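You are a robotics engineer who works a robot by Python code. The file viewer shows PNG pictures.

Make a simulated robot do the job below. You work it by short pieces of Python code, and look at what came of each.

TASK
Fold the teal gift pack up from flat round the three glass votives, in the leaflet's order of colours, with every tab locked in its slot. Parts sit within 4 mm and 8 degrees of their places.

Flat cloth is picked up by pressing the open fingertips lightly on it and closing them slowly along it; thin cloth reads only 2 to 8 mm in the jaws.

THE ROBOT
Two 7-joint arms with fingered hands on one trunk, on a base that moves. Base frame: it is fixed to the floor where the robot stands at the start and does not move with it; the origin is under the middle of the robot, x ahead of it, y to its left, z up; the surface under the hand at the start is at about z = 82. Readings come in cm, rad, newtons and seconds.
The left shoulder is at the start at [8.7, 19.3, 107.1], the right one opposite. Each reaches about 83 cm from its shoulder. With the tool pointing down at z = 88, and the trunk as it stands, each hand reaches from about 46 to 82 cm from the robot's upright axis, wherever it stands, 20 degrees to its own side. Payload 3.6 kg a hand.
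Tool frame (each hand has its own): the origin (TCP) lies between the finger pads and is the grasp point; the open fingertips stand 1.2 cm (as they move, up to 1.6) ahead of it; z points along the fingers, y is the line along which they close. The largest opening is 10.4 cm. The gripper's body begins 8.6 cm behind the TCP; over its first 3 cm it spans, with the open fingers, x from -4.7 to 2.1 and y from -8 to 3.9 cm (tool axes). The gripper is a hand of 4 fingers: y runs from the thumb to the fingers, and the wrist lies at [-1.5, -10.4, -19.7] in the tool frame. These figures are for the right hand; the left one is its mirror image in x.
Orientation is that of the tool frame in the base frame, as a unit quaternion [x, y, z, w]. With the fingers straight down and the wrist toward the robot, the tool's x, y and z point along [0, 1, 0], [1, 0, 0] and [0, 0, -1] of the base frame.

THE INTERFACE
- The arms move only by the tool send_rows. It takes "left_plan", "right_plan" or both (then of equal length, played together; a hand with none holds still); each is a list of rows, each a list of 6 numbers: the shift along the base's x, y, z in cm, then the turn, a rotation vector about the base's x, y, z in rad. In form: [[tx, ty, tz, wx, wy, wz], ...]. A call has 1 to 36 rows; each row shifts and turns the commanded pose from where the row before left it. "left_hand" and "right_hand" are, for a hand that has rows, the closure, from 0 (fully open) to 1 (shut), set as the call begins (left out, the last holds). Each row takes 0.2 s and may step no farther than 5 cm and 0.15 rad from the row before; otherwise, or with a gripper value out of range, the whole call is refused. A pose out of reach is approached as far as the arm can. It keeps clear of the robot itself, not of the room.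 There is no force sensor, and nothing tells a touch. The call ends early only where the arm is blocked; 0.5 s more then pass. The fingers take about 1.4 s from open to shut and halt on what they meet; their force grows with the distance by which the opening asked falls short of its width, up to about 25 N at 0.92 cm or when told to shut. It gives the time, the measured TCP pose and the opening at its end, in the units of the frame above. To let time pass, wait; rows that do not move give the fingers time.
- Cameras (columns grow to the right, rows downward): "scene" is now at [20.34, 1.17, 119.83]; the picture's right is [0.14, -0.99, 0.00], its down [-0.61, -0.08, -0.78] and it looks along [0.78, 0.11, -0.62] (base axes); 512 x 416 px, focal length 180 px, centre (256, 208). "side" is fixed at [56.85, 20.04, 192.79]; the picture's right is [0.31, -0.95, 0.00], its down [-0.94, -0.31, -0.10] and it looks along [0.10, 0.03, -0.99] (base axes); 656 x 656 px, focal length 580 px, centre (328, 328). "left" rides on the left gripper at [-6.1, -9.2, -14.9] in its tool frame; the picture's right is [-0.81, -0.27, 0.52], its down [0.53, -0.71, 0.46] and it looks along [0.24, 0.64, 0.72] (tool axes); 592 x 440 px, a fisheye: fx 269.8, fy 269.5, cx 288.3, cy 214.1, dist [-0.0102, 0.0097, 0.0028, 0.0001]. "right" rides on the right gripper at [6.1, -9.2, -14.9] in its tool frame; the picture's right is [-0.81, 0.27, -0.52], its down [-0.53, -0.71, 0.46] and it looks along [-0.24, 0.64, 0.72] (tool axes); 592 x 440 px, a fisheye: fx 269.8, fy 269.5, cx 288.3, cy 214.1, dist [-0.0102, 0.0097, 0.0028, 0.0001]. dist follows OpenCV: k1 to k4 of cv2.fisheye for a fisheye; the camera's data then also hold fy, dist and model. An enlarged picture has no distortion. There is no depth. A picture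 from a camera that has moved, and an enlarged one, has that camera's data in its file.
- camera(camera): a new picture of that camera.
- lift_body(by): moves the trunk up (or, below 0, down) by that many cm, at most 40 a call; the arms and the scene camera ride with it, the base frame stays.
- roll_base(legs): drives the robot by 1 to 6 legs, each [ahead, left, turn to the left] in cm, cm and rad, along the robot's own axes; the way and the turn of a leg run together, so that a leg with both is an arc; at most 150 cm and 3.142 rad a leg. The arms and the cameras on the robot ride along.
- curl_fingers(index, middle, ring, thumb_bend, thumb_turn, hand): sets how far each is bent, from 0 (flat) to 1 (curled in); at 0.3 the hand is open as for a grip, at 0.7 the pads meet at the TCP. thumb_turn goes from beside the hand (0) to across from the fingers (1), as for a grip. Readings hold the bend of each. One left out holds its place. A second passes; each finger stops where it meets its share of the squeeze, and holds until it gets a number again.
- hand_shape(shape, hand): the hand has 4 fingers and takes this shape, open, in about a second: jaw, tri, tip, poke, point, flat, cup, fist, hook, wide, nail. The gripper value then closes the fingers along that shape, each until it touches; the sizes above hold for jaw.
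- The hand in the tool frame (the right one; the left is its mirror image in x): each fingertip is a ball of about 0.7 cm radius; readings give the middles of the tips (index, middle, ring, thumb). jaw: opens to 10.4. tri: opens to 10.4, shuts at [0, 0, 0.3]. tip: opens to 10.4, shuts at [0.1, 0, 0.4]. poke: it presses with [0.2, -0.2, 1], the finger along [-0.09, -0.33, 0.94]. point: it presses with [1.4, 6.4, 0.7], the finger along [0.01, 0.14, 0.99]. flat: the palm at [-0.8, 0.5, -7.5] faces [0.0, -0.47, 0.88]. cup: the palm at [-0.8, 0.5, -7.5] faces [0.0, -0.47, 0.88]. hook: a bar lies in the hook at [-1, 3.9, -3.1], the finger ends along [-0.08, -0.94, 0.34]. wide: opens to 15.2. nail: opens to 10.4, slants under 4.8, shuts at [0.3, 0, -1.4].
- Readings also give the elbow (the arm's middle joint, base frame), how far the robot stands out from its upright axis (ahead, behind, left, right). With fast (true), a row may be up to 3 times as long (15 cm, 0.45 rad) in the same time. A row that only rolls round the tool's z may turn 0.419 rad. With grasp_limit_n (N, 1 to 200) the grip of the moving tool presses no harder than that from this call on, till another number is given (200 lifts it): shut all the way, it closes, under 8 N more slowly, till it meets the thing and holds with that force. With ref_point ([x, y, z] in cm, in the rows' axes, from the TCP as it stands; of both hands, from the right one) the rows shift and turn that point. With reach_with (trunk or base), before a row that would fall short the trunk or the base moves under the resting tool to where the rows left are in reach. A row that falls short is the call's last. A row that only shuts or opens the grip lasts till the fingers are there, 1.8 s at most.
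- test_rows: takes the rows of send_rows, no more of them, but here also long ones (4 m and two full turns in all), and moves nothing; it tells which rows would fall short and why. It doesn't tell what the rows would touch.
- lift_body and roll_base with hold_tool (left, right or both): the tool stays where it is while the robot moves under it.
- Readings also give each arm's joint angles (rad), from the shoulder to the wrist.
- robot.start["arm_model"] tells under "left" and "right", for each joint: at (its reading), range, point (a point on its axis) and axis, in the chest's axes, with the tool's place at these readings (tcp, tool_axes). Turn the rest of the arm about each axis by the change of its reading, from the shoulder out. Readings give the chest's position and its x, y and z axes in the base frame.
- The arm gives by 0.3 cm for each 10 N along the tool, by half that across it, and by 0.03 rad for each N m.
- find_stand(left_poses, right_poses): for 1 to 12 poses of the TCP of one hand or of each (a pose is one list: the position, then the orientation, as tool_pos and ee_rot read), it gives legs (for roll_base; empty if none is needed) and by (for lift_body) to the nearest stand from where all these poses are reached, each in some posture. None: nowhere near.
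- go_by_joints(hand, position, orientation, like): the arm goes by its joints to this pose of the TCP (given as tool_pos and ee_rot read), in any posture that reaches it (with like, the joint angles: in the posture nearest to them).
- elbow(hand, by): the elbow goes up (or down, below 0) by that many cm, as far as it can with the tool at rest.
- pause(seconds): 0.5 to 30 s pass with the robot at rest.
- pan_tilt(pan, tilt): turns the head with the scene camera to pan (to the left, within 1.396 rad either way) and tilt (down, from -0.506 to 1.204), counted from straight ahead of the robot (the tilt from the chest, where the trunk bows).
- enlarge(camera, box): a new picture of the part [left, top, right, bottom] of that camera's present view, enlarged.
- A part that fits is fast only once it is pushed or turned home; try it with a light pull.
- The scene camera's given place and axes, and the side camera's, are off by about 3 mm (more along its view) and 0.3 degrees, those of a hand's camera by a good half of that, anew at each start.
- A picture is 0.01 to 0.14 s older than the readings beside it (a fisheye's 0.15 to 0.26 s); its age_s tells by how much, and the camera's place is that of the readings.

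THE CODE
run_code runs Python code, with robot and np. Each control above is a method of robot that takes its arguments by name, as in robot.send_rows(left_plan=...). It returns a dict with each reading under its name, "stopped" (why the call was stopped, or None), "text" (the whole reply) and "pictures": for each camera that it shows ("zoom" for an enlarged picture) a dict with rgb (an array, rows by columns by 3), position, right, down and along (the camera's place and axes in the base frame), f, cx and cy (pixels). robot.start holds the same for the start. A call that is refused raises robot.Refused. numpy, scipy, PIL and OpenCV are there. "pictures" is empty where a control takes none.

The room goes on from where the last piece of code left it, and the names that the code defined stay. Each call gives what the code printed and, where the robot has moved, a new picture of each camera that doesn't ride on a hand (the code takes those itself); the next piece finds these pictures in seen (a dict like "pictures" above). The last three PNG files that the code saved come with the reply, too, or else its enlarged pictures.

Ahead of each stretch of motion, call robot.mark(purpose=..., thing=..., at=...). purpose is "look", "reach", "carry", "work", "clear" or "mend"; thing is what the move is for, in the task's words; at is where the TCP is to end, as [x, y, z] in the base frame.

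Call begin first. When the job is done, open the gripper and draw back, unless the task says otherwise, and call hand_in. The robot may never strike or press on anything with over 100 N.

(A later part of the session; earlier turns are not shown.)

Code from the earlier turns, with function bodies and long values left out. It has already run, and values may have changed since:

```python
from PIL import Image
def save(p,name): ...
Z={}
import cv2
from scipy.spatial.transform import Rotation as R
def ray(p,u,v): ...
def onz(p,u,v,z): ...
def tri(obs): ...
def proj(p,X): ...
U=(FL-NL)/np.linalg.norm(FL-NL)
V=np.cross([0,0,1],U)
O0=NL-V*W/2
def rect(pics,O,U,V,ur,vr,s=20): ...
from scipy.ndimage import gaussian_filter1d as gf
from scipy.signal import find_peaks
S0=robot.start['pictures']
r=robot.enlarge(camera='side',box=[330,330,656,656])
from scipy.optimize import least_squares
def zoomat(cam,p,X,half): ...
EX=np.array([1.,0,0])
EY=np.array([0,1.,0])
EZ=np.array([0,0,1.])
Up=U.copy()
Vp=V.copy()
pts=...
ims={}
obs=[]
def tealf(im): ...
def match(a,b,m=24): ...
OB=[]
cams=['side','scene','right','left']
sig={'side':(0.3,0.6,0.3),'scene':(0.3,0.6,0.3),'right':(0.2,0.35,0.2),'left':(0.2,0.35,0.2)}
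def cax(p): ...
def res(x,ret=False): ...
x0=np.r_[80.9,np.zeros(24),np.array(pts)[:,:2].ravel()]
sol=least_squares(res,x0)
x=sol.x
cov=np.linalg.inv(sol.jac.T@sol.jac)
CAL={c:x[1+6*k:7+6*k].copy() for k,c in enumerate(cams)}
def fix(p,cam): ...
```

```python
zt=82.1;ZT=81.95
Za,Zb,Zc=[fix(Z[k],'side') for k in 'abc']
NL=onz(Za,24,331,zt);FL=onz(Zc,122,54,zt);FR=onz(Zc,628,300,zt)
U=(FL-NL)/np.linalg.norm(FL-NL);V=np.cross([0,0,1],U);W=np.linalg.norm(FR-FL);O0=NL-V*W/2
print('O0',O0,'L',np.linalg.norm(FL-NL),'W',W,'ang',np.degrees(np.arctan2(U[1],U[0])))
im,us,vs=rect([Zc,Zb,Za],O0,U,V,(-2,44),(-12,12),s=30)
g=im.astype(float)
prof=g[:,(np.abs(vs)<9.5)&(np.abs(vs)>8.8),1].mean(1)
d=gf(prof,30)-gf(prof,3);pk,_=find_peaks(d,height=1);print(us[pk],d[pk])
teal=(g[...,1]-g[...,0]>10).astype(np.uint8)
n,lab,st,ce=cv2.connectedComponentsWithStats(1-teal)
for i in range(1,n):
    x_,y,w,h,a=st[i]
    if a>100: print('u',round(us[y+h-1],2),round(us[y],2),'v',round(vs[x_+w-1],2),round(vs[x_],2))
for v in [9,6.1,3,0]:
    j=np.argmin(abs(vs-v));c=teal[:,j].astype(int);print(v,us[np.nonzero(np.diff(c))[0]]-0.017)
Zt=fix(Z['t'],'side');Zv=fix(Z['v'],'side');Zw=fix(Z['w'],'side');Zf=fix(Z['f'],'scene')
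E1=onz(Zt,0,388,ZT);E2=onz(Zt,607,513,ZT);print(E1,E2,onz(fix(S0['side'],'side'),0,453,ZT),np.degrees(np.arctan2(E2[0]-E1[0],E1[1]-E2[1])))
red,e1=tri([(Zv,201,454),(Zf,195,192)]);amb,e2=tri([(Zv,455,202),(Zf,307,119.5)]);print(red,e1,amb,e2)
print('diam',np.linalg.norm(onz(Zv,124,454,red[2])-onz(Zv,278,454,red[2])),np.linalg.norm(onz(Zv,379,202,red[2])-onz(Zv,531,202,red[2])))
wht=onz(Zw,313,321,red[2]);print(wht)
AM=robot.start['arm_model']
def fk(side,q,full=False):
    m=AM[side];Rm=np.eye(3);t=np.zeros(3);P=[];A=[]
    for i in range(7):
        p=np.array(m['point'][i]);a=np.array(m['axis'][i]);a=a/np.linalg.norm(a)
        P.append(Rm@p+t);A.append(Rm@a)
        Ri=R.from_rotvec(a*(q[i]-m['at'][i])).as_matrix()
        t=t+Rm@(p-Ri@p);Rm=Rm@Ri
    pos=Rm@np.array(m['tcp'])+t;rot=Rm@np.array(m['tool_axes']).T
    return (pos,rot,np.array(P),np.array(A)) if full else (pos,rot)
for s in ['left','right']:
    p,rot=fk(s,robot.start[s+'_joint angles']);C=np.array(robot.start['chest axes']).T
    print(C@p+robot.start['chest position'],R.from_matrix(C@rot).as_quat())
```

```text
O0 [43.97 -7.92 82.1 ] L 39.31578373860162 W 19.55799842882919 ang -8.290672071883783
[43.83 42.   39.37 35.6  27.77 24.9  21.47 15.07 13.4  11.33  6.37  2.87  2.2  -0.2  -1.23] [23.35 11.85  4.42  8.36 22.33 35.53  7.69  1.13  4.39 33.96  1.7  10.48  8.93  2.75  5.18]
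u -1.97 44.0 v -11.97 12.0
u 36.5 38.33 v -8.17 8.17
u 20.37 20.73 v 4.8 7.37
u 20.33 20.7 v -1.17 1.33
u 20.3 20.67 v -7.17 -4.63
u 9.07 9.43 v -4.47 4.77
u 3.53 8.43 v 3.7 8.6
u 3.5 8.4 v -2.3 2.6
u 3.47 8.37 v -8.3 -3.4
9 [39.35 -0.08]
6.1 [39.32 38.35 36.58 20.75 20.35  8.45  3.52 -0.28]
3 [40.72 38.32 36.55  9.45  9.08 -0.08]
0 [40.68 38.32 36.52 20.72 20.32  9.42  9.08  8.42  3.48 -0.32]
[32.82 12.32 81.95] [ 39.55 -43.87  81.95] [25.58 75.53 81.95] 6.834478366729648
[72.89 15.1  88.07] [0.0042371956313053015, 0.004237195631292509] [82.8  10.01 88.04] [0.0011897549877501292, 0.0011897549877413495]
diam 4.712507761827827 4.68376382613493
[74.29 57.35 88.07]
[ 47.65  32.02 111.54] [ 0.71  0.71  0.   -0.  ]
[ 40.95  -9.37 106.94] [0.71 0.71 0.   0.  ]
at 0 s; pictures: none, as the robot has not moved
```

```python
th_t=np.radians(6.83)
XT=np.array([np.cos(th_t),np.sin(th_t),0]);YT=np.array([-np.sin(th_t),np.cos(th_t),0])
OT=XT*(E1@XT)
def T2B(x,y,z): return OT+XT*x+YT*y+EZ*z
def B2T(p): p=np.array(p,float);return np.array([(p-OT)@XT,(p-OT)@YT,p[2]])
RT=np.stack([XT,YT,EZ],1)
for nm,p in dict(O0=O0,red=red,amb=amb,wht=wht,corner=E2).items(): print(nm,B2T(p))
Sd=fix(S0['side'],'side');Sc=fix(S0['scene'],'scene')
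print('leaf BR',B2T(tri([(Sd,294,411),(Sc,184,242)])[0]),'TR',B2T(tri([(Sd,305,315),(Sc,180,127)])[0]),'TL',B2T(tri([(Sd,30,261),(Sc,16,124)])[0]),'foot',B2T(onz(Sd,315,314,ZT)),B2T(onz(Sd,104,271,ZT)))
LIM=np.array(AM['left']['range'])
def rotm(a,t):
    K=np.array([[0,-a[2],a[1]],[a[2],0,-a[0]],[-a[1],a[0],0]]);return np.eye(3)+np.sin(t)*K+(1-np.cos(t))*K@K
MM={s:(np.array(AM[s]['point']),np.array([np.array(a)/np.linalg.norm(a) for a in AM[s]['axis']]),np.array(AM[s]['at']),np.array(AM[s]['tcp']),R.from_matrix(np.array(AM[s]['tool_axes']).T).as_matrix()) for s in AM}
def fk(side,q):
    P0,A0,at,tcp,ta=MM[side];Rm=np.eye(3);t=np.zeros(3);P=np.zeros((7,3));A=np.zeros((7,3))
    for i in range(7):
        P[i]=Rm@P0[i]+t;A[i]=Rm@A0[i];Ri=rotm(A0[i],q[i]-at[i]);t=t+Rm@(P0[i]-Ri@P0[i]);Rm=Rm@Ri
    return Rm@tcp+t,Rm@ta,P,A
def ik(side,q,pos,rot,it=30,qn=None):
    q=np.array(q,float);mid=LIM.mean(1);hw=(LIM[:,1]-LIM[:,0])/2
    for k in range(it):
        p,r,P,A=fk(side,q)
        e=np.r_[(pos-p)/20,R.from_matrix(rot@r.T).as_rotvec()]
        J=np.vstack([np.cross(A,p-P).T/20,A.T])
        n=np.linalg.norm(e)
        if n>0.3: e=e*0.3/n
        Jp=J.T@np.linalg.inv(J@J.T+1e-3*np.eye(6))
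        g=-((q-mid)/hw)**5*0.3 if k<it-4 else np.zeros(7)
        q=np.clip(q+Jp@e+(np.eye(7)-Jp@J)@g,LIM[:,0],LIM[:,1])
    p,r,P,A=fk(side,q)
    return q,np.linalg.norm(pos-p),np.linalg.norm(R.from_matrix(rot@r.T).as_rotvec()),P
CH0=np.array(robot.start['chest position']);CA0=np.array(robot.start['chest axes']).T
def Rz(a): return R.from_rotvec([0,0,np.radians(a)]).as_matrix()
def Rx(a): return R.from_rotvec([np.radians(a),0,0]).as_matrix()
def Ry(a): return R.from_rotvec([0,np.radians(a),0]).as_matrix()
DOWN=np.array([[0,1,0],[1,0,0],[0,0,-1.]]).T
PALMUP=np.array([[0,-1,0],[0,0,-1],[1,0,0.]]).T
def chain(t1,t2,t3,l1,l2,l3):
    a=np.radians(np.cumsum([t1,t2,t3]));return np.array([l1,l2,l3])@np.cos(a),np.array([l1,l2,l3])@np.sin(a)
def follow(side,q,poses,ch=CH0,ca=CA0,it=12,first=60):
    out=[]
    for i,(p,r) in enumerate(poses):
        q,ep,er,P=ik(side,q,ca.T@(p-ch),ca.T@r,it=first if i==0 else it);out.append((q.copy(),ep,er,ca@P[3]+ch))
    return out
import time;t0=time.time()
for dx in [50,58]:
  for dy in [0,10]:
    ps=[]
    for s in np.linspace(0,1,13):
        y,z=chain(90*s,90*s,90*s,3.2,7.2,1.3);ps.append((np.array([dx,dy+4+y,82+z]),Rx(270*s)@PALMUP))
    q0=robot.start['left_joint angles']
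    o1=follow('left',q0,ps[8::-1]);o=follow('left',o1[-1][0],ps)
    print(dx,dy,'err',np.round(max(a[1] for a in o),2),np.round(max(a[2] for a in o),2))
    for a in o[::2]: print('   ',a[0],a[3])
print(time.time()-t0)
```

```text
O0 [  8.67 -13.1   82.1 ]
red [40.12  6.32 88.07]
amb [49.35  0.1  88.04]
wht [46.53 48.11 88.07]
corner [  0.   -48.27  81.95]
leaf BR [18.91 19.08 82.42] TR [ 34.3   18.97 108.22] TL [ 34.12  60.65 108.64] foot [37.88 18.82 81.95] [38.13 60.83 81.95]
50 0 err 0.0 0.0
    [ 0.41 -0.37 -0.04  2.43 -0.21 -1.29  2.88] [ 6.02  7.81 77.99]
    [ 0.46 -0.24 -0.43  2.34 -0.97 -1.3   2.74] [ 7.2  10.76 76.91]
    [ 0.58 -0.05 -0.7   2.15 -1.48 -1.36  2.53] [10.41 15.91 75.93]
    [ 0.71  0.15 -0.9   1.99 -1.76 -1.32  2.17] [13.93 21.63 76.23]
    [ 0.83  0.36 -1.06  1.97 -1.82 -1.11  1.69] [16.97 27.78 78.03]
    [ 0.89  0.52 -1.11  2.06 -1.59 -0.73  0.98] [18.2  32.39 80.2 ]
    [ 1.08  0.61 -1.24  2.19 -0.74 -0.71 -0.23] [22.03 34.91 83.38]
50 10 err 0.0 0.0
    [ 0.53 -0.27  0.35  2.43  0.15 -1.42  2.7 ] [ 9.45 11.82 76.61]
    [ 0.46 -0.18 -0.07  2.46 -0.6  -1.23  2.52] [ 7.26 13.48 76.27]
    [ 0.43 -0.   -0.37  2.33 -1.27 -1.08  2.45] [ 6.23 18.22 75.81]
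    [ 0.51  0.29 -0.6   2.17 -1.69 -1.09  2.28] [ 8.55 26.68 76.58]
    [ 0.65  0.58 -0.8   2.1  -1.84 -1.    1.89] [12.06 34.68 79.95]
    [ 0.75  0.79 -0.91  2.15 -1.74 -0.68  1.3 ] [14.01 39.91 84.05]
    [ 0.92  0.92 -1.04  2.27 -0.87 -0.5   0.01] [16.69 42.69 87.79]
58 0 err 0.0 0.0
    [ 0.67 -0.38  0.05  2.16 -0.21 -1.28  2.88] [13.82  7.96 78.27]
    [ 0.71 -0.25 -0.31  2.09 -0.88 -1.29  2.76] [14.75 10.66 77.52]
    [ 0.8  -0.08 -0.6   1.91 -1.36 -1.32  2.57] [17.16 15.27 77.13]
    [ 0.91  0.11 -0.84  1.77 -1.63 -1.29  2.26] [20.05 20.67 77.86]
    [ 1.02  0.31 -1.04  1.74 -1.72 -1.09  1.81] [22.63 26.54 79.92]
    [ 1.11  0.48 -1.14  1.83 -1.55 -0.72  1.15] [23.98 31.26 82.44]
    [ 1.32  0.58 -1.31  1.95 -0.7  -0.62 -0.03] [27.48 34.06 86.78]
58 10 err 0.0 0.0
    [ 0.78 -0.28  0.36  2.17  0.05 -1.38  2.68] [16.73 11.69 77.71]
    [ 0.7  -0.19 -0.01  2.19 -0.59 -1.2   2.53] [14.83 13.48 76.86]
    [ 0.68 -0.02 -0.31  2.08 -1.19 -1.07  2.46] [13.88 17.74 76.17]
    [ 0.74  0.24 -0.56  1.93 -1.6  -1.05  2.31] [15.39 25.33 77.02]
    [ 0.87  0.52 -0.82  1.87 -1.76 -0.96  1.98] [18.15 33.01 80.5 ]
    [ 1.    0.73 -0.98  1.92 -1.7  -0.65  1.43] [19.88 38.23 84.72]
    [ 1.21  0.86 -1.16  2.03 -0.85 -0.42  0.18] [22.46 41.16 89.32]
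1.121142864227295
at 0 s; pictures: none, as the robot has not moved
```

```python
def curpose(rd,s): return np.array(rd[s+'_tool_pos'],float),R.from_quat(rd[s+'_ee_rot']).as_matrix()
def diffs(p0,r0,poses):
    rows=[]
    for p,r in poses:
        rows.append([float(a) for a in np.r_[p-p0,R.from_matrix(r@r0.T).as_rotvec()]]);p0,r0=p,r
    return rows
RD=robot.start
for dx,dy in [(52,0),(52,10),(58,0),(58,10),(58,20)]:
    ps=[(np.array([dx-6,dy+20,98.]),Rx(180)@PALMUP),(np.array([dx-6,dy+18,92.]),Rx(90)@PALMUP),(np.array([dx-6,dy+16,83.]),PALMUP)]
    for s in np.linspace(0,1,13):
        y,z=chain(90*s,90*s,90*s,3.2,7.2,1.3);ps.append((np.array([dx,dy+4+y,82+z]),Rx(270*s)@PALMUP))
    r=robot.test_rows(left_plan=diffs(*curpose(RD,'left'),ps));print(dx,dy,r['text'])
print(r.keys())
```

```text
52 0 left hand would fall short: row 1, 2, 3, 4, 5, 6, 7, 8, 9, 10, 11, 12, 13, 14, 15, 16 (row 1: joint 4 at its end (1 is at the shoulder); short by 11.9 cm and 1.012 rad; another posture of the arm reaches the last pose; with reach_with the robot looks for a place from which the rows are in reach)
left fingertips at the last pose, as now bent (base frame): [[52.3, -9.1, 83.4], [52.4, -9.2, 85.1], [52.0, -9.3, 86.8], [52.2, 2.6, 84.0]]
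52 10 left hand would fall short: row 1, 2, 3, 4, 5, 6, 7, 8, 9, 10, 11, 12 (row 1: joint 4 at its end (1 is at the shoulder); short by 8.2 cm and 0.925 rad; another posture of the arm reaches the last pose; with reach_with the robot looks for a place from which the rows are in reach)
left fingertips at the last pose, as now bent (base frame): [[52.3, 0.9, 83.4], [52.4, 0.8, 85.1], [52.0, 0.7, 86.8], [52.2, 12.6, 84.0]]
58 0 left hand would fall short: row 1, 2, 3, 4 (row 1: joint 4 at its end (1 is at the shoulder); short by 11.1 cm and 0.925 rad; another posture of the arm reaches the last pose; with reach_with the robot looks for a place from which the rows are in reach)
left fingertips at the last pose, as now bent (base frame): [[58.3, -9.1, 83.4], [58.4, -9.2, 85.1], [58.0, -9.3, 86.8], [58.2, 2.6, 84.0]]
58 10 left hand would fall short: row 1 (row 1: joint 4 at its end (1 is at the shoulder); short by 6.9 cm and 0.768 rad; another posture of the arm reaches the last pose; with reach_with the robot looks for a place from which the rows are in reach)
left fingertips at the last pose, as now bent (base frame): [[58.3, 0.9, 83.4], [58.4, 0.8, 85.1], [58.0, 0.7, 86.8], [58.2, 12.6, 84.0]]
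58 20 every row is in reach
left fingertips at the last pose, as now bent (base frame): [[58.3, 10.9, 83.4], [58.4, 10.8, 85.1], [58.0, 10.7, 86.8], [58.2, 22.6, 84.0]]
dict_keys(['stopped', 'text', 'every row is in reach', 'left fingertips at the last pose, as now bent (base frame)', 'pictures'])
at 0 s; pictures: scene, side
```

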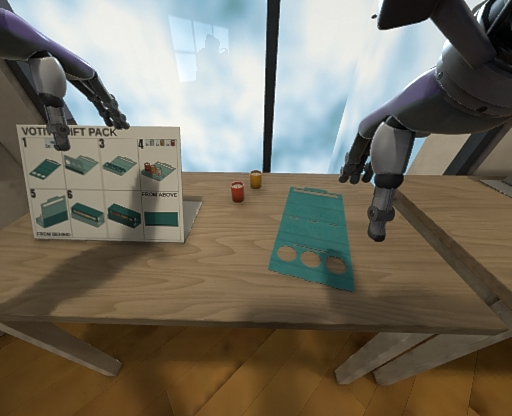

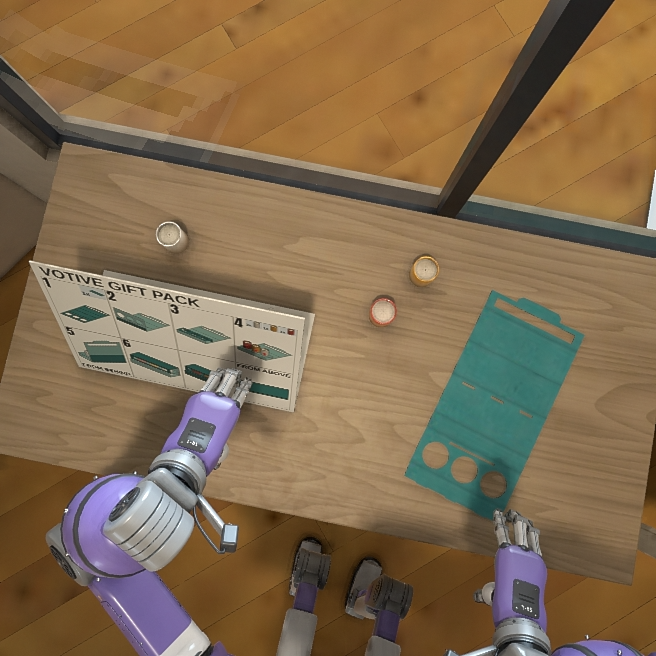

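```python
def rel(stand,p,r):
    # table-frame pose -> pose as seen from the present base, if the base stood at stand=(xt,yt,heading rel. table)
    M=Rz(stand[2]).T;return M@(np.array(p,float)-np.array([stand[0],stand[1],0])),M@r
def short(r): 
    t=r['text'].split('\n')[0];return t[:170]
yc=-4.;XS=-3.2;WW=19.56
def sheet0(u,v): return B2T(O0+U*u+V*v)
def sheet1(u,v): return np.array([XS+WW/2+v,yc+16.95-u,82.1])
rot_tot=-90-(-8.29-6.83)
for stand in [(-58,-14,0),(-58,-18,10),(-56,-22,15),(-60,-20,10),(-54,-22,20),(-58,-24,10)]:
    y0=sheet1(13.35,0)[1];xg=XS+0.9
    ps=[(np.array([xg-5,y0+14,92.]),Rx(135)@PALMUP),(np.array([xg-5,y0+12,84.]),Rx(45)@PALMUP),(np.array([xg-4,y0+11.8,82.5]),PALMUP)]
    for s in np.linspace(0,1,13):
        y,z=chain(90*s,90*s,90*s,3.2,7.2,1.3);ps.append((np.array([xg,y0+y,82+z]),Rx(270*s)@PALMUP))
    ps=[rel(stand,*a) for a in ps]
    r=robot.test_rows(left_plan=diffs(*curpose(RD,'left'),ps));print(stand,'L',short(r))
    for ug,yaw in [(7.5,15),(14,15),(18,15)]:
        ps=[(sheet0(ug,0)+[0,0,4],Rz(yaw)@DOWN),(sheet0(ug,0)+[0,0,1],Rz(yaw)@DOWN),(sheet1(ug,0)+[0,0,1],Rz(yaw+rot_tot)@DOWN),(sheet1(27.5,0)+[0,0,4],Rz(45)@DOWN),(sheet1(27.5,0)+[0,0,1],Rz(90)@DOWN)]
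        ps=[rel(stand,*a) for a in ps]
        r=robot.test_rows(right_plan=diffs(*curpose(RD,'right'),ps));print('    R',ug,short(r))
```

```text
(-58, -14, 0) L left hand would fall short: row 1, 2, 3 (row 1: joint 4 at its end (1 is at the shoulder); short by 11.8 cm and 0.995 rad; another posture of the arm reaches the last pos
    R 7.5 right hand would fall short: row 3, 4, 5 (row 3: joint 2 at its end (1 is at the shoulder); short by 10.1 cm and 0.576 rad; another posture of the arm reaches the last po
    R 14 right hand would fall short: row 1, 2, 3, 4, 5 (row 1: joint 7 at its end (1 is at the shoulder); short by 3.2 cm and 0.017 rad; another posture of the arm reaches the la
    R 18 right hand would fall short: row 1, 2, 3, 5 (row 1: joint 7 at its end (1 is at the shoulder); short by 7.0 cm and 0.052 rad; another posture of the arm reaches the last 
(-58, -18, 10) L left hand would fall short: row 1 (row 1: joint 4 at its end (1 is at the shoulder); short by 11.1 cm and 0.803 rad; another posture of the arm reaches the last pose; wit
    R 7.5 right hand would fall short: row 3, 4, 5 (row 3: joint 2 at its end (1 is at the shoulder); short by 7.9 cm and 0.454 rad; another posture of the arm reaches the last pos
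    R 14 right hand would fall short: row 3, 4, 5 (row 3: the arm would meet the robot's body; short by 4.7 cm and 0.279 rad; another posture of the arm reaches the last pose; wit
    R 18 right hand would fall short: row 1, 2, 3, 5 (row 1: joint 7 at its end (1 is at the shoulder); short by 4.2 cm and 0.0 rad; another posture of the arm reaches the last po
(-56, -22, 15) L every row is in reach
    R 7.5 right hand would fall short: row 3, 4, 5 (row 3: joint 2 at its end (1 is at the shoulder); short by 7.2 cm and 0.419 rad; another posture of the arm reaches the last pos
    R 14 right hand would fall short: row 3, 4, 5 (row 3: the arm would meet the robot's body; short by 3.4 cm and 0.192 rad; another posture of the arm reaches the last pose; wit
    R 18 right hand would fall short: row 1, 2, 5 (row 1: joint 7 at its end (1 is at the shoulder); short by 1.2 cm and 0.0 rad; another posture of the arm reaches the last pose;
(-60, -20, 10) L every row is in reach
    R 7.5 right hand would fall short: row 3, 4, 5 (row 3: joint 2 at its end (1 is at the shoulder); short by 11.8 cm and 0.681 rad; another posture of the arm reaches the last po
    R 14 right hand would fall short: row 1, 2, 3, 4, 5 (row 1: joint 7 at its end (1 is at the shoulder); short by 2.8 cm and 0.0 rad; another posture of the arm reaches the last
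    R 18 right hand would fall short: row 1, 2, 3, 4, 5 (row 1: joint 7 at its end (1 is at the shoulder); short by 6.7 cm and 0.017 rad; another posture of the arm reaches the la
(-54, -22, 20) L every row is in reach
    R 7.5 right hand would fall short: row 3, 4, 5 (row 3: joint 2 at its end (1 is at the shoulder); short by 3.9 cm and 0.227 rad; another posture of the arm reaches the last pos
    R 14 right hand would fall short: row 5 (row 5: joint 7 at its end (1 is at the shoulder); short by 1.9 cm and 0.489 rad; another posture of the arm reaches the last pose; wit
    R 18 right hand would fall short: row 5 (row 5: joint 7 at its end (1 is at the shoulder); short by 1.9 cm and 0.489 rad; another posture of the arm reaches the last pose; wit
(-58, -24, 10) L every row is in reach
    R 7.5 right hand would fall short: row 3, 4, 5 (row 3: joint 2 at its end (1 is at the shoulder); short by 12.6 cm and 0.716 rad; another posture of the arm reaches the last po
    R 14 right hand would fall short: row 1, 2, 3, 4, 5 (row 1: the arm is stretched; short by 2.1 cm and 0.0 rad; another posture of the arm reaches the last pose; with reach_wit
    R 18 right hand would fall short: row 1, 2, 3, 4, 5 (row 1: the arm is stretched; short by 5.8 cm and 0.017 rad; another posture of the arm reaches the last pose; with reach_w
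at 0 s; pictures: scene, side
```

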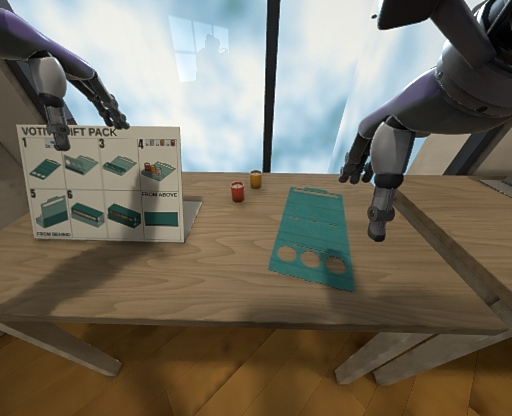

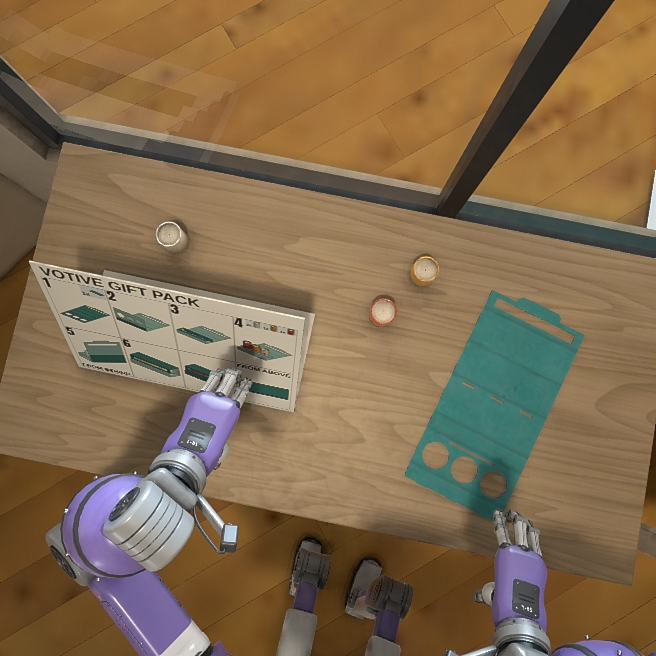

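```python
from scipy.interpolate import PchipInterpolator
from scipy.spatial.transform import Slerp
CMD={}
def sync(rd,sides=('left','right')):
    for s in sides:
        p,r=curpose(rd,s);CMD[s]=(B2T(p),RT.T@r)
def meas(s,rd=None):
    p,r=curpose(rd or RD,s);return B2T(p),RT.T@r
def tips(s,rd=None):
    rd=rd or RD;p,r=meas(s,rd);return p+np.array(rd[s+'_fingertips'])@r.T
def ang(a,b): return np.linalg.norm(R.from_matrix(a@b.T).as_rotvec())
def dense(start,wps,vs,vr):
    P=[start[0]]+[np.array(w[0],float) for w in wps];Q=[start[1]]+[w[1] for w in wps]
    d=[max(np.linalg.norm(P[i+1]-P[i])/(wps[i][2] if len(wps[i])>2 else vs),ang(Q[i+1],Q[i])/vr,1e-3) for i in range(len(wps))]
    t=np.r_[0,np.cumsum(d)]
    f=PchipInterpolator(t,np.array(P)) if len(P)>2 else (lambda x:P[0]+(P[1]-P[0])*x/t[-1])
    sl=Slerp(t,R.from_matrix(np.array(Q)))
    return t[-1],(lambda x:(np.array(f(min(x,1)*t[-1])),sl(min(x,1)*t[-1]).as_matrix()))
def torows(start,poses): return diffs(T2B(*start[0]),RT@start[1],[(T2B(*p),RT@r) for p,r in poses])
def plan(left=None,right=None,vs=3.8,vr=0.125,n=None):
    W_={s:w for s,w in (('left',left),('right',right)) if w}
    D={s:dense(CMD[s],w,vs,vr) for s,w in W_.items()}
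    N=n or int(np.ceil(max(d[0] for d in D.values())))+1
    while True:
        w=np.ones(N)
        if N>=4: w[0]=w[-1]=0.5
        xs=np.cumsum(w)/w.sum()
        PS={s:[d[1](x) for x in xs] for s,d in D.items()}
        RW={s:torows(CMD[s],PS[s]) for s in PS}
        if all(np.linalg.norm(a[:3])<4.95 and np.linalg.norm(a[3:])<0.148 for s in RW for a in RW[s]): return PS,RW
        N+=1
def status():
    for s in ['left','right']:
        p,r=meas(s);print(s,'pos',p,'dev',p-CMD[s][0],'rotdev',np.degrees(R.from_matrix(r@CMD[s][1].T).as_rotvec()),'w',RD[s+'_gripper_width'],'q',np.array(RD[s+'_joint angles']))
def test(left=None,right=None,**k):
    PS,RW=plan(left,right,**k);N=len(list(RW.values())[0])
    if N>36:
        idx=np.unique(np.round(np.linspace(0,N-1,36)).astype(int));RW={s:torows(CMD[s],[PS[s][i] for i in idx]) for s in PS}
    r=robot.test_rows(**{s+'_plan':RW[s] for s in RW});print('test',N,'rows:',' | '.join(l for l in r['text'].split('\n') if 'fingertips' not in l));return 'every row is in reach' in r
def go(left=None,right=None,vs=3.8,vr=0.125,n=None,quiet=False,**kw):
    global RD
    PS,RW=plan(left,right,vs,vr,n);N=len(list(RW.values())[0])
    for i in range(0,N,36):
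        a={s+'_plan':RW[s][i:i+36] for s in RW};a.update(kw)
        RD=robot.send_rows(**a)
        for s in PS: CMD[s]=PS[s][min(i+36,N)-1]
        if RD['stopped']: print('STOPPED',RD['stopped'],RD['text']);break
    if not quiet: print('t',RD['t'],'rows',N);status()
    return RD
def drive(xt,yt,hd,**kw):
    global RD
    x,y,h=RD['robot x, y, heading'];g=T2B(xt,yt,0);dh=th_t+np.radians(hd)-h
    d=Rz(-np.degrees(h))[:2,:2]@(g[:2]-[x,y])
    Vm=np.eye(2) if abs(dh)<1e-6 else np.array([[np.sin(dh),np.cos(dh)-1],[1-np.cos(dh),np.sin(dh)]])/dh
    l=np.linalg.solve(Vm,d);RD=robot.roll_base(legs=[[float(l[0]),float(l[1]),float(dh)]],**kw)
    x,y,h=RD['robot x, y, heading'];print('base',B2T([x,y,0])[:2],np.degrees(h-th_t),RD['stopped']);return RD
def mark(purpose,thing,p): robot.mark(purpose=purpose,thing=thing,at=[float(round(a,1)) for a in T2B(*p)])
mark('reach','teal gift pack',sheet0(14,0)+[0,0,1])
drive(-54,-22,20);sync(RD);print(RD['text']);status()
```

```text
base [-54.3  -22.33] 20.442791048227182 None
t: 2.7
left_tool_pos: [10.47, 25.86, 111.51]
left_ee_rot: [0.522, 0.853, 0.0, 0.0]
left_gripper_width: 10.37
left_shape: jaw
left_bend: [0.3, 0.3, 0.3, 0.3, 0.97]
left_fingertips: [[-0.61, 5.83, 0.33], [1.07, 5.95, 0.39], [2.79, 5.98, 0.03], [-0.03, -5.92, 0.24]]
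left_joint angles: [2.065, 1.058, -0.522, 1.885, 1.332, -2.011, 0.588]
left_elbow: [-15.74, 27.98, 107.86]
right_tool_pos: [23.44, -13.97, 106.94]
right_ee_rot: [0.522, 0.853, 0.0, 0.001]
right_gripper_width: 10.35
right_shape: jaw
right_bend: [0.3, 0.3, 0.3, 0.3, 0.97]
right_fingertips: [[0.56, 5.77, 0.33], [-1.15, 5.95, 0.42], [-2.8, 5.85, 0.01], [-0.08, -5.92, 0.19]]
right_joint angles: [2.379, 0.67, -0.991, 2.278, -1.651, 2.011, -1.651]
right_elbow: [29.33, -41.68, 113.9]
trunk travel left (down, up): [-30.0, 23.6]
robot x, y, heading: [-17.45, -24.58, 0.476]
stands out: [55.3, 28.4, 53.4, 44.2]
chest position: [-11.21, -21.08, 108.22]
chest axes: [[0.7362, 0.376, -0.5626], [-0.4547, 0.8906, 0.0002], [0.5012, 0.2557, 0.8267]]
head pan, tilt: [0.136, 0.668]
left pos [-20.58  24.43 111.51] dev [0. 0. 0.] rotdev [0. 0. 0.] w 10.37 q [ 2.06  1.06 -0.52  1.89  1.33 -2.01  0.59]
right pos [-12.44 -16.66 106.94] dev [0. 0. 0.] rotdev [0. 0. 0.] w 10.35 q [ 2.38  0.67 -0.99  2.28 -1.65  2.01 -1.65]
at 3 s; pictures: scene, side
```

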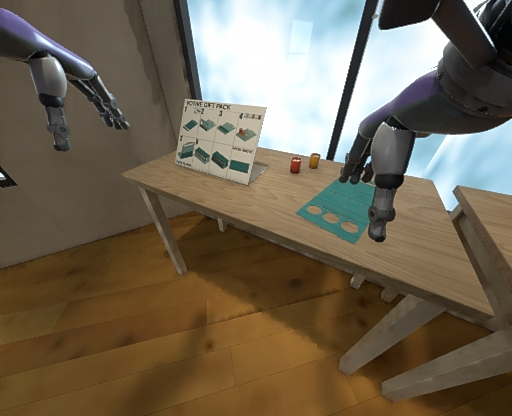

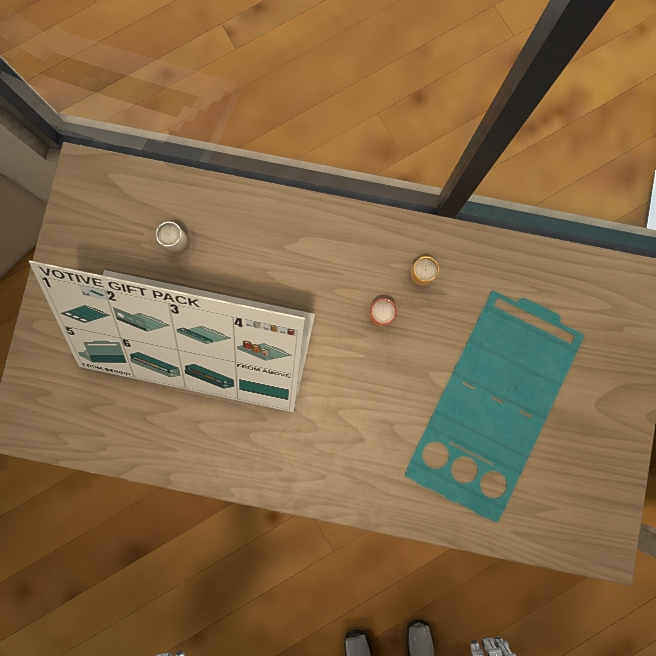

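```python
ug=16;yaw=25
Rg=Rz(yaw)@DOWN@Rx(-1.0)
print((np.array(RD['right_fingertips'])@Rg.T))
pg=sheet0(ug,0);y0=sheet1(13.35,0)[1];xg=XS+0.9
Lw=[(np.array([-11,y0+15,93.]),Rx(130)@PALMUP),(np.array([-11,y0+12.5,85.]),Rx(50)@PALMUP),(np.array([-10,y0+11.8,82.3]),PALMUP)]
Rw=[(pg+[-8,0,8],Rg),(pg+[0,0,2.6],Rg)]
test(left=Lw,right=Rw)
p1=sheet1(ug,0)
test(right=Rw+[(pg+[0,0,0.8],Rg),(p1+[0,0,0.8],Rz(rot_tot)@Rg),(sheet1(26,0)+[0,0,3],Rz(45)@DOWN),(sheet1(26,0)+[0,0,1],Rz(45)@DOWN)])
# sweep of the corners
cs=np.array([sheet0(u,v) for u,v in [(0,9.8),(0,-9.8),(40,9.8),(40,-9.8)]])
for s in np.linspace(0,1,6):
    print(((cs-pg)@Rz(rot_tot*s).T+pg+(p1-pg)*s)[:,:2].ravel())
```

```text
[[ 5.    2.95 -0.23]
 [ 5.88  1.48 -0.32]
 [ 6.48 -0.07  0.09]
 [-5.33 -2.57 -0.29]]
test 33 rows: left hand would fall short: row 9 (row 9: joint 4 at its end (1 is at the shoulder); short by 1.6 cm and 0.122 rad; another posture of the arm reaches the last pose; with reach_with the robot looks for a place from which the rows are in reach)
test 37 rows: every row is in reach
[ 11.22  -3.64   6.11 -22.56  49.84 -14.07  44.73 -32.99]
[ 11.68   2.08   1.85 -14.88  46.29 -17.98  36.46 -34.94]
[ 12.74   6.67  -1.14  -7.17  40.99 -21.65  27.11 -35.49]
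[ 14.1   10.02  -2.89   0.23  34.07 -24.64  17.08 -34.43]
[ 15.42  12.09  -3.51   7.03  25.76 -26.55   6.82 -31.61]
[ 16.38  12.95  -3.22  12.95  16.38 -27.05  -3.22 -27.05]
at 3 s; pictures: scene, side
```

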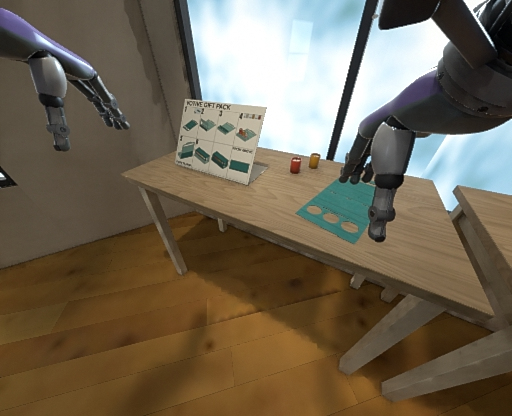

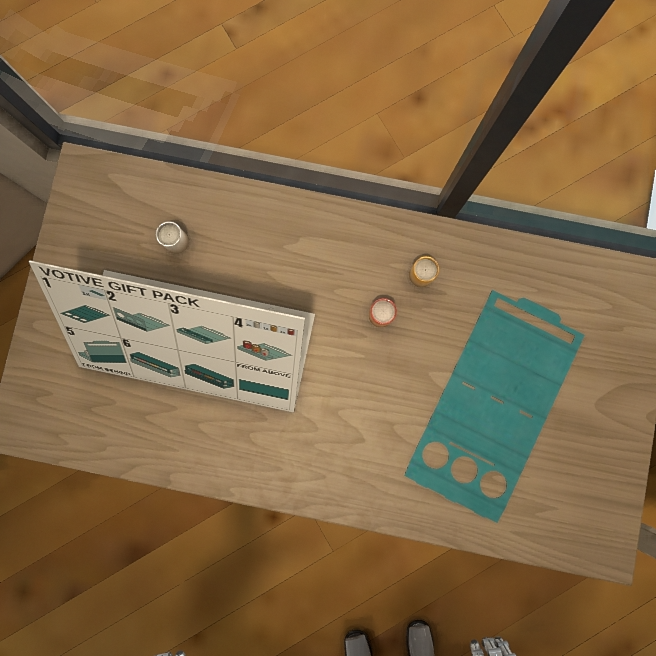

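```python
Lw=[(np.array([-8,y0+17,92.]),Rx(130)@PALMUP),(np.array([-8.5,y0+13,84.]),Rx(50)@PALMUP),(np.array([-8.5,y0+11.8,82.3]),PALMUP)]
if test(left=Lw,right=Rw):
    mark('reach','teal gift pack',pg+[0,0,1])
    go(left=Lw,right=Rw)
    r=robot.camera(camera='right');C1=r['pictures']['right'];save(C1,'cr.png')
    r=robot.camera(camera='left');C2=r['pictures']['left'];save(C2,'cl.png')
```

```text
test 33 rows: every row is in reach
t 9.8 rows 33
left pos [-8.42 11.53 82.4 ] dev [0.08 0.13 0.1 ] rotdev [ 0.05 -0.17 -0.01] w 10.38 q [ 0.61  0.05  0.04  2.28  0.34 -1.4   2.88]
right pos [ 23.85 -17.16  84.59] dev [-0.26  0.11 -0.11] rotdev [-0.    0.32  0.02] w 10.37 q [ 2.04  0.54 -1.38  0.93 -1.95  0.97 -2.79]
at 10 s; pictures: scene, side, cr.png, cl.png
```

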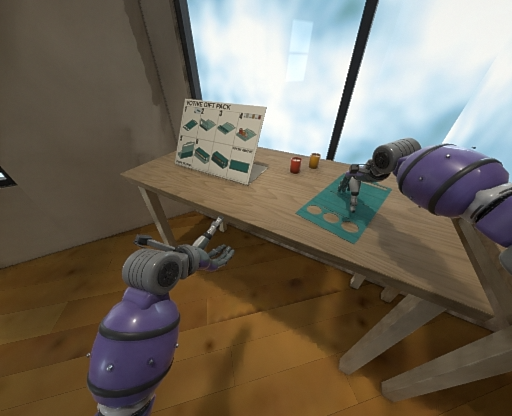

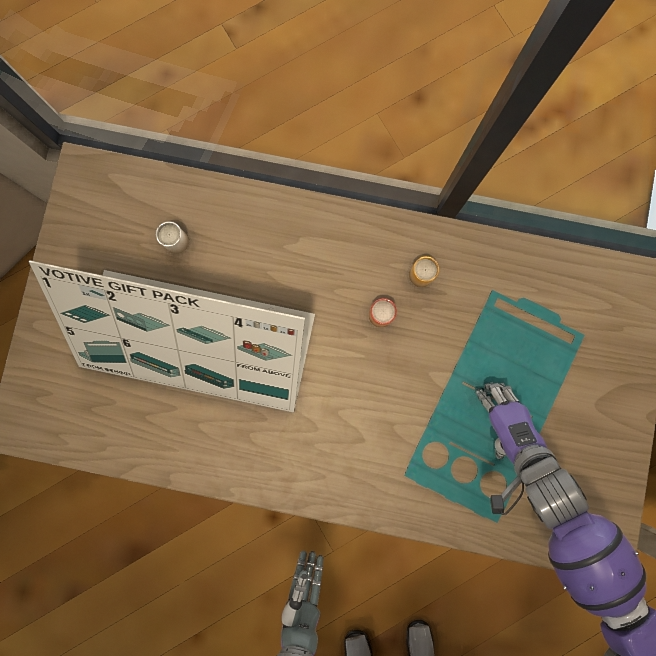

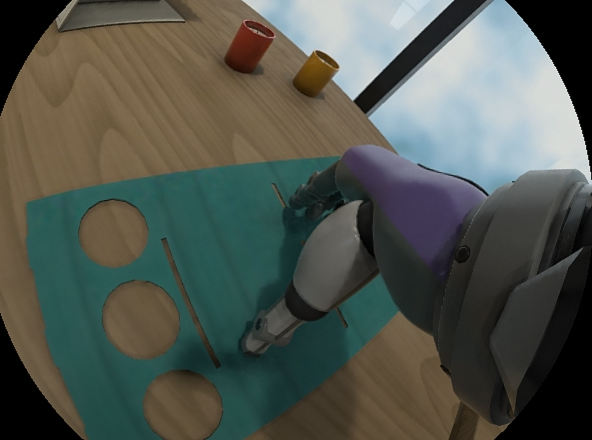

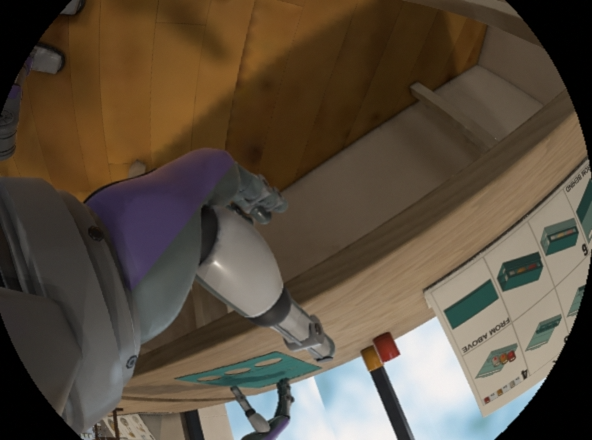

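```python
r=robot.camera(camera='right');C1=r['pictures']['right'];print({k:v for k,v in r.items() if k not in('pictures','text')})
C1f=fix(C1,'right')
zs=[]
for b in [[10,170,200,330],[60,280,250,440],[200,130,360,290],[220,250,420,400]]:
    zs.append(fix(robot.enlarge(camera='right',box=b)['pictures']['zoom'],'right'))
im,us,vs=rect([C1f]+zs,O0,U,V,(-2,26),(-12,12),s=30)
ims_,_,_=rect([Zc,Zb,Za],O0,U,V,(-2,26),(-12,12),s=30)
Image.fromarray(np.hstack([im,ims_])).save('m.png')
g=im.astype(float);teal=((g[...,1]-g[...,0])/(g[...,1]+g[...,0]+5)>0.08).astype(np.uint8)
n,lab,st,ce=cv2.connectedComponentsWithStats(1-teal)
for i in range(1,n):
    x_,y,w,h,a=st[i]
    if a>300: print('u',round(us[y+h-1],2),round(us[y],2),'v',round(vs[x_+w-1],2),round(vs[x_],2))
for u in [1.5,11,15]:
    j=np.argmin(abs(us-u));print(u,vs[np.nonzero(np.diff(teal[j].astype(int)))[0]]-0.017)
print(C1f['position'],(C1f['position']-O0)@U,(C1f['position']-O0)@V)
```

```text
{'stopped': None, 'taken': ''}
u -1.97 26.0 v -11.97 12.0
u 24.33 26.0 v 5.77 7.6
u 11.33 26.0 v -7.03 3.0
u 24.4 25.2 v 3.53 4.4
u 23.13 24.5 v 3.07 4.03
u 20.27 20.6 v 4.77 7.27
u 9.03 9.43 v -4.33 4.73
u 3.63 8.43 v 3.73 8.53
u 3.57 8.4 v -2.2 2.6
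u 3.53 8.33 v -8.1 -3.27
1.5 [ 9.82 -9.32]
11 [ 9.85 -9.48]
15 [ 9.85 -2.45 -5.12 -9.52]
[ 48.48 -10.01  99.22] 4.761390407509594 -1.4124145943672013
at 10 s; pictures: m.png
```

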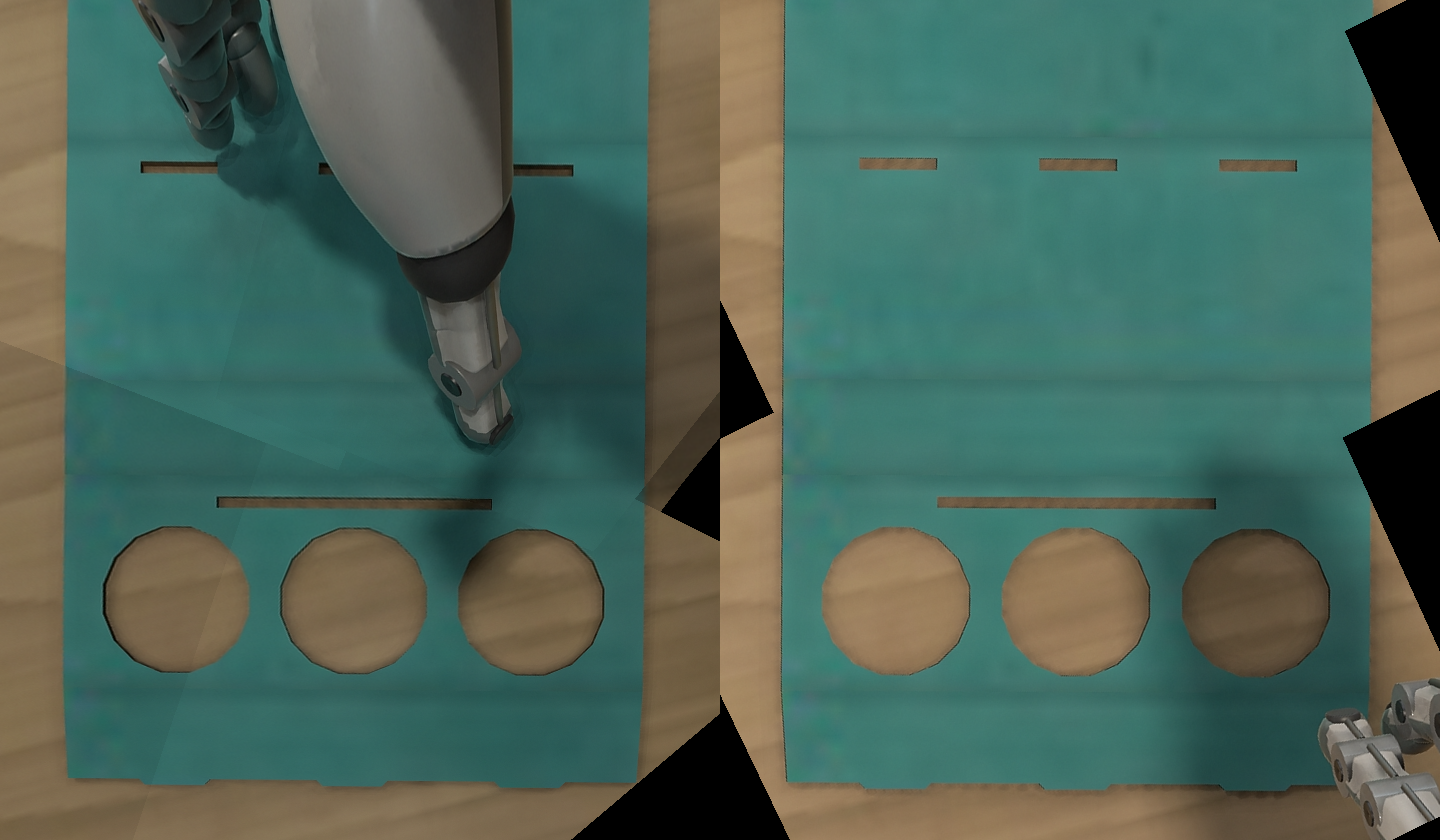

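```python
def at(s,z=None,d=(0,0,0)):
    p=CMD[s][0].copy()+np.array(d,float)
    if z is not None: p[2]=z
    return (p,CMD[s][1])
for z in [83.0,82.7]:
    go(right=[at('right',z)],n=3 if z>82.9 else 1);print(np.array(RD['right_fingertips']).ravel(),RD['right_bend'],tips('right')[:,2]-0.7)
```

```text
t 10.7 rows 3
left pos [-8.58 11.3  82.36] dev [-0.08 -0.1   0.06] rotdev [ 0.22 -0.24  0.05] w 10.38 q [ 0.61  0.05  0.04  2.28  0.34 -1.4   2.88]
right pos [ 24.13 -17.18  83.24] dev [0.02 0.09 0.24] rotdev [ 0.15 -0.07 -0.14] w 10.31 q [ 2.01  0.54 -1.38  0.92 -1.96  0.94 -2.78]
[ 0.56  5.77  0.33 -1.15  5.95  0.42 -2.8   5.85  0.01 -0.08 -5.92  0.19] [0.3, 0.3, 0.3, 0.3, 0.97] [82.32 82.23 82.64 82.23]
t 11.4 rows 1
left pos [-8.59 11.3  82.36] dev [-0.09 -0.1   0.06] rotdev [ 0.16 -0.18  0.1 ] w 10.38 q [ 0.61  0.05  0.04  2.28  0.34 -1.4   2.88]
right pos [ 24.14 -17.18  83.19] dev [0.03 0.09 0.49] rotdev [ 0.24 -0.14  0.02] w 10.33 q [ 2.01  0.54 -1.38  0.93 -1.97  0.94 -2.78]
[ 0.56  5.77  0.33 -1.15  5.95  0.42 -2.8   5.85  0.01  0.04 -5.96  0.2 ] [0.3, 0.3, 0.3, 0.3, 0.97] [82.28 82.19 82.6  82.16]
at 11 s; pictures: scene, side
```

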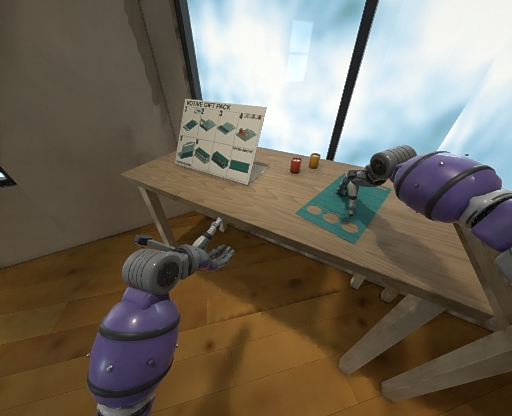

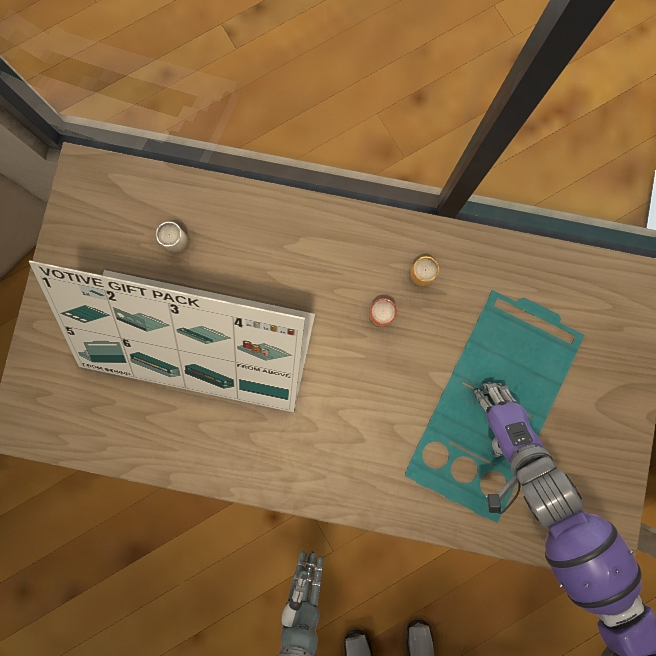

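```python
ZS=82.2;ZT=82.0
p0,r0=CMD['right'];pm,_=meas('right')
p1=sheet1(ug,0);p1[2]=82.9
mark('carry','teal gift pack',p1)
W_=[]
for s in [0.04,0.25,0.5,0.75,1]:
    p=p0+(p1-p0)*s;p[2]=82.9;W_.append((p,Rz(rot_tot*s)@r0))
go(right=W_,vs=1.6,vr=0.085)
print(tips('right'))
```

```text
t 15.4 rows 17
left pos [-8.48 11.37 82.43] dev [ 0.02 -0.03  0.13] rotdev [ 0.11 -0.12  0.05] w 10.38 q [ 0.61  0.05  0.04  2.29  0.34 -1.41  2.88]
right pos [ 6.65 -3.17 83.08] dev [ 0.07 -0.12  0.18] rotdev [-0.54 -0.58 -0.03] w 9.62 q [ 2.08 -0.03 -1.57  0.94 -2.21  1.9  -1.03]
[[10.8  -7.23 82.93]
 [ 9.61 -8.47 82.84]
 [ 8.27 -9.45 83.25]
 [ 2.98  1.17 82.76]]
at 15 s; pictures: scene, side
```

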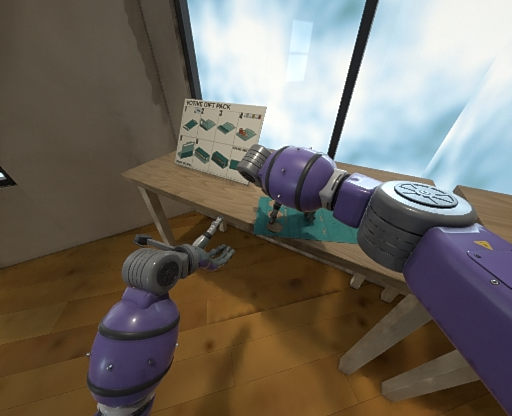

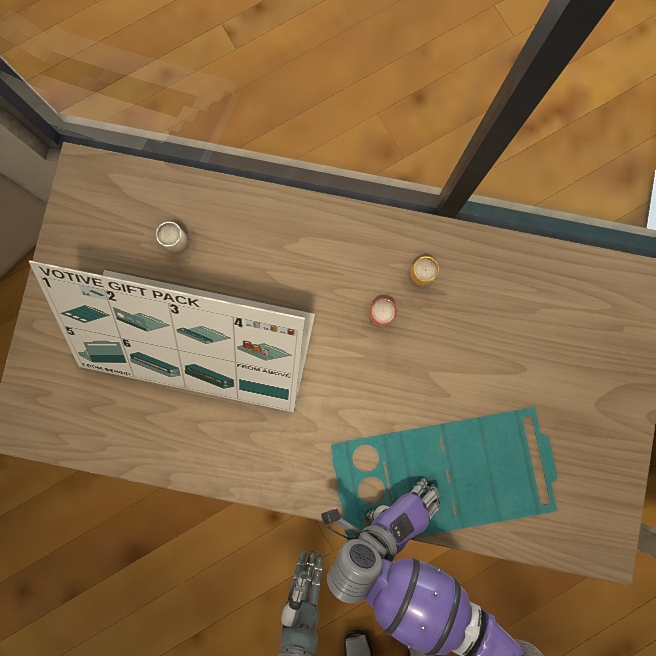

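```python
def zoomT(cam,P,half):
    p=robot.camera(camera=cam)['pictures'][cam]
    u,v=proj(fix(p,cam),T2B(*P))[0];h,w=p['rgb'].shape[:2]
    b=[int(max(0,u-half)),int(max(0,v-half)),int(min(w,u+half)),int(min(h,v+half))]
    return fix(robot.enlarge(camera=cam,box=b)['pictures']['zoom'],cam)
def topview(pics,xr,yr,z,s=20,grid=True):
    im,xs,ys=rect(pics,OT+EZ*z,XT,YT,xr,yr,s=s);im=np.ascontiguousarray(im)
    if grid:
        for x in range(int(np.ceil(xr[0]/2))*2,int(xr[1])+1,2):
            y=int(round((xr[1]-x)*s));cv2.line(im,(0,y),(12,y),(255,255,255),1);cv2.putText(im,str(x),(13,y+4),0,0.4,(255,255,255))
        for yv in range(int(np.ceil(yr[0]/2))*2,int(yr[1])+1,2):
            x=int(round((yr[1]-yv)*s));cv2.line(im,(x,0),(x,12),(255,255,255),1);cv2.putText(im,str(yv),(x-8,24),0,0.4,(255,255,255))
    return im
def tealr(im):
    g=im.astype(np.float32);return (g[...,1]-g[...,0])/(g[...,1]+g[...,0]+5)
z1=zoomT('side',(8,-8,ZS),135)
im=topview([z1],(-10,28),(-34,18),ZS);Image.fromarray(im).save('m.png')
print(RD['right_fingertips'],RD['right_bend'])
```

```text
[[0.56, 5.77, 0.33], [-1.15, 5.95, 0.42], [-2.8, 5.85, 0.01], [-0.01, -5.69, 0.14]] [0.3, 0.3, 0.3, 0.36, 0.97]
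at 15 s; pictures: m.png
```

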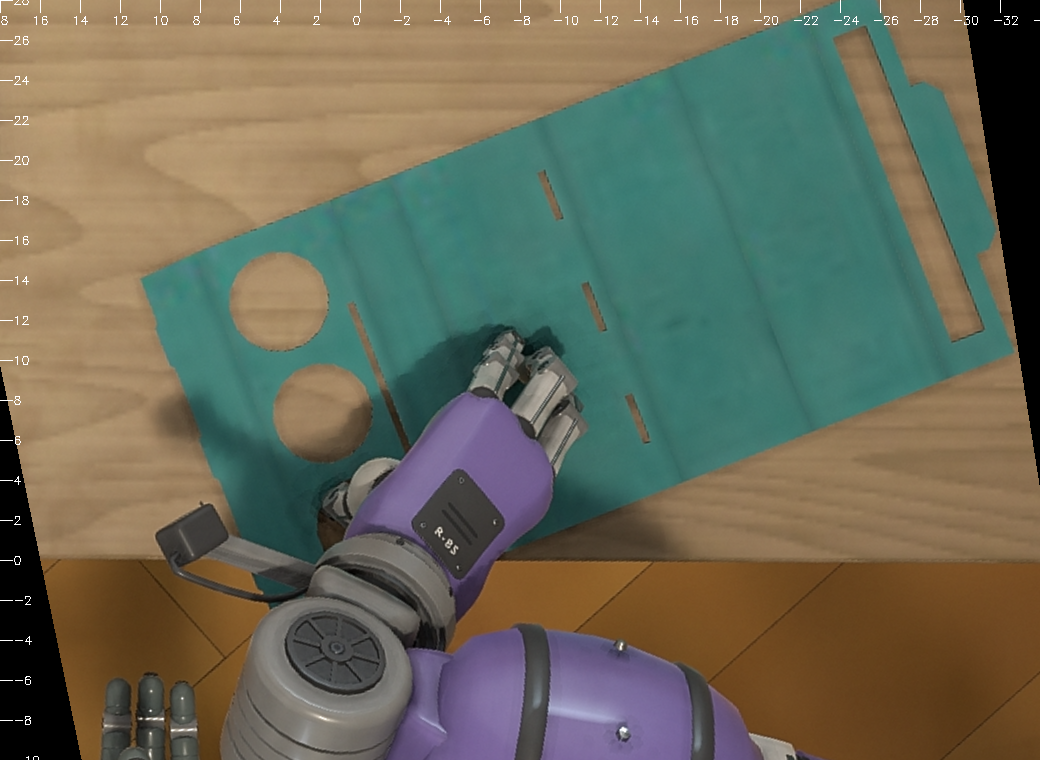

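```python
save(zoomT('left',(0,3,ZS),70),'z1.png')
save(zoomT('scene',(3,-2,ZS),45),'z2.png')
save(robot.camera(camera='right')['pictures']['right'],'z3.png')
```

```text
at 15 s; pictures: z1.png, z2.png, z3.png
```

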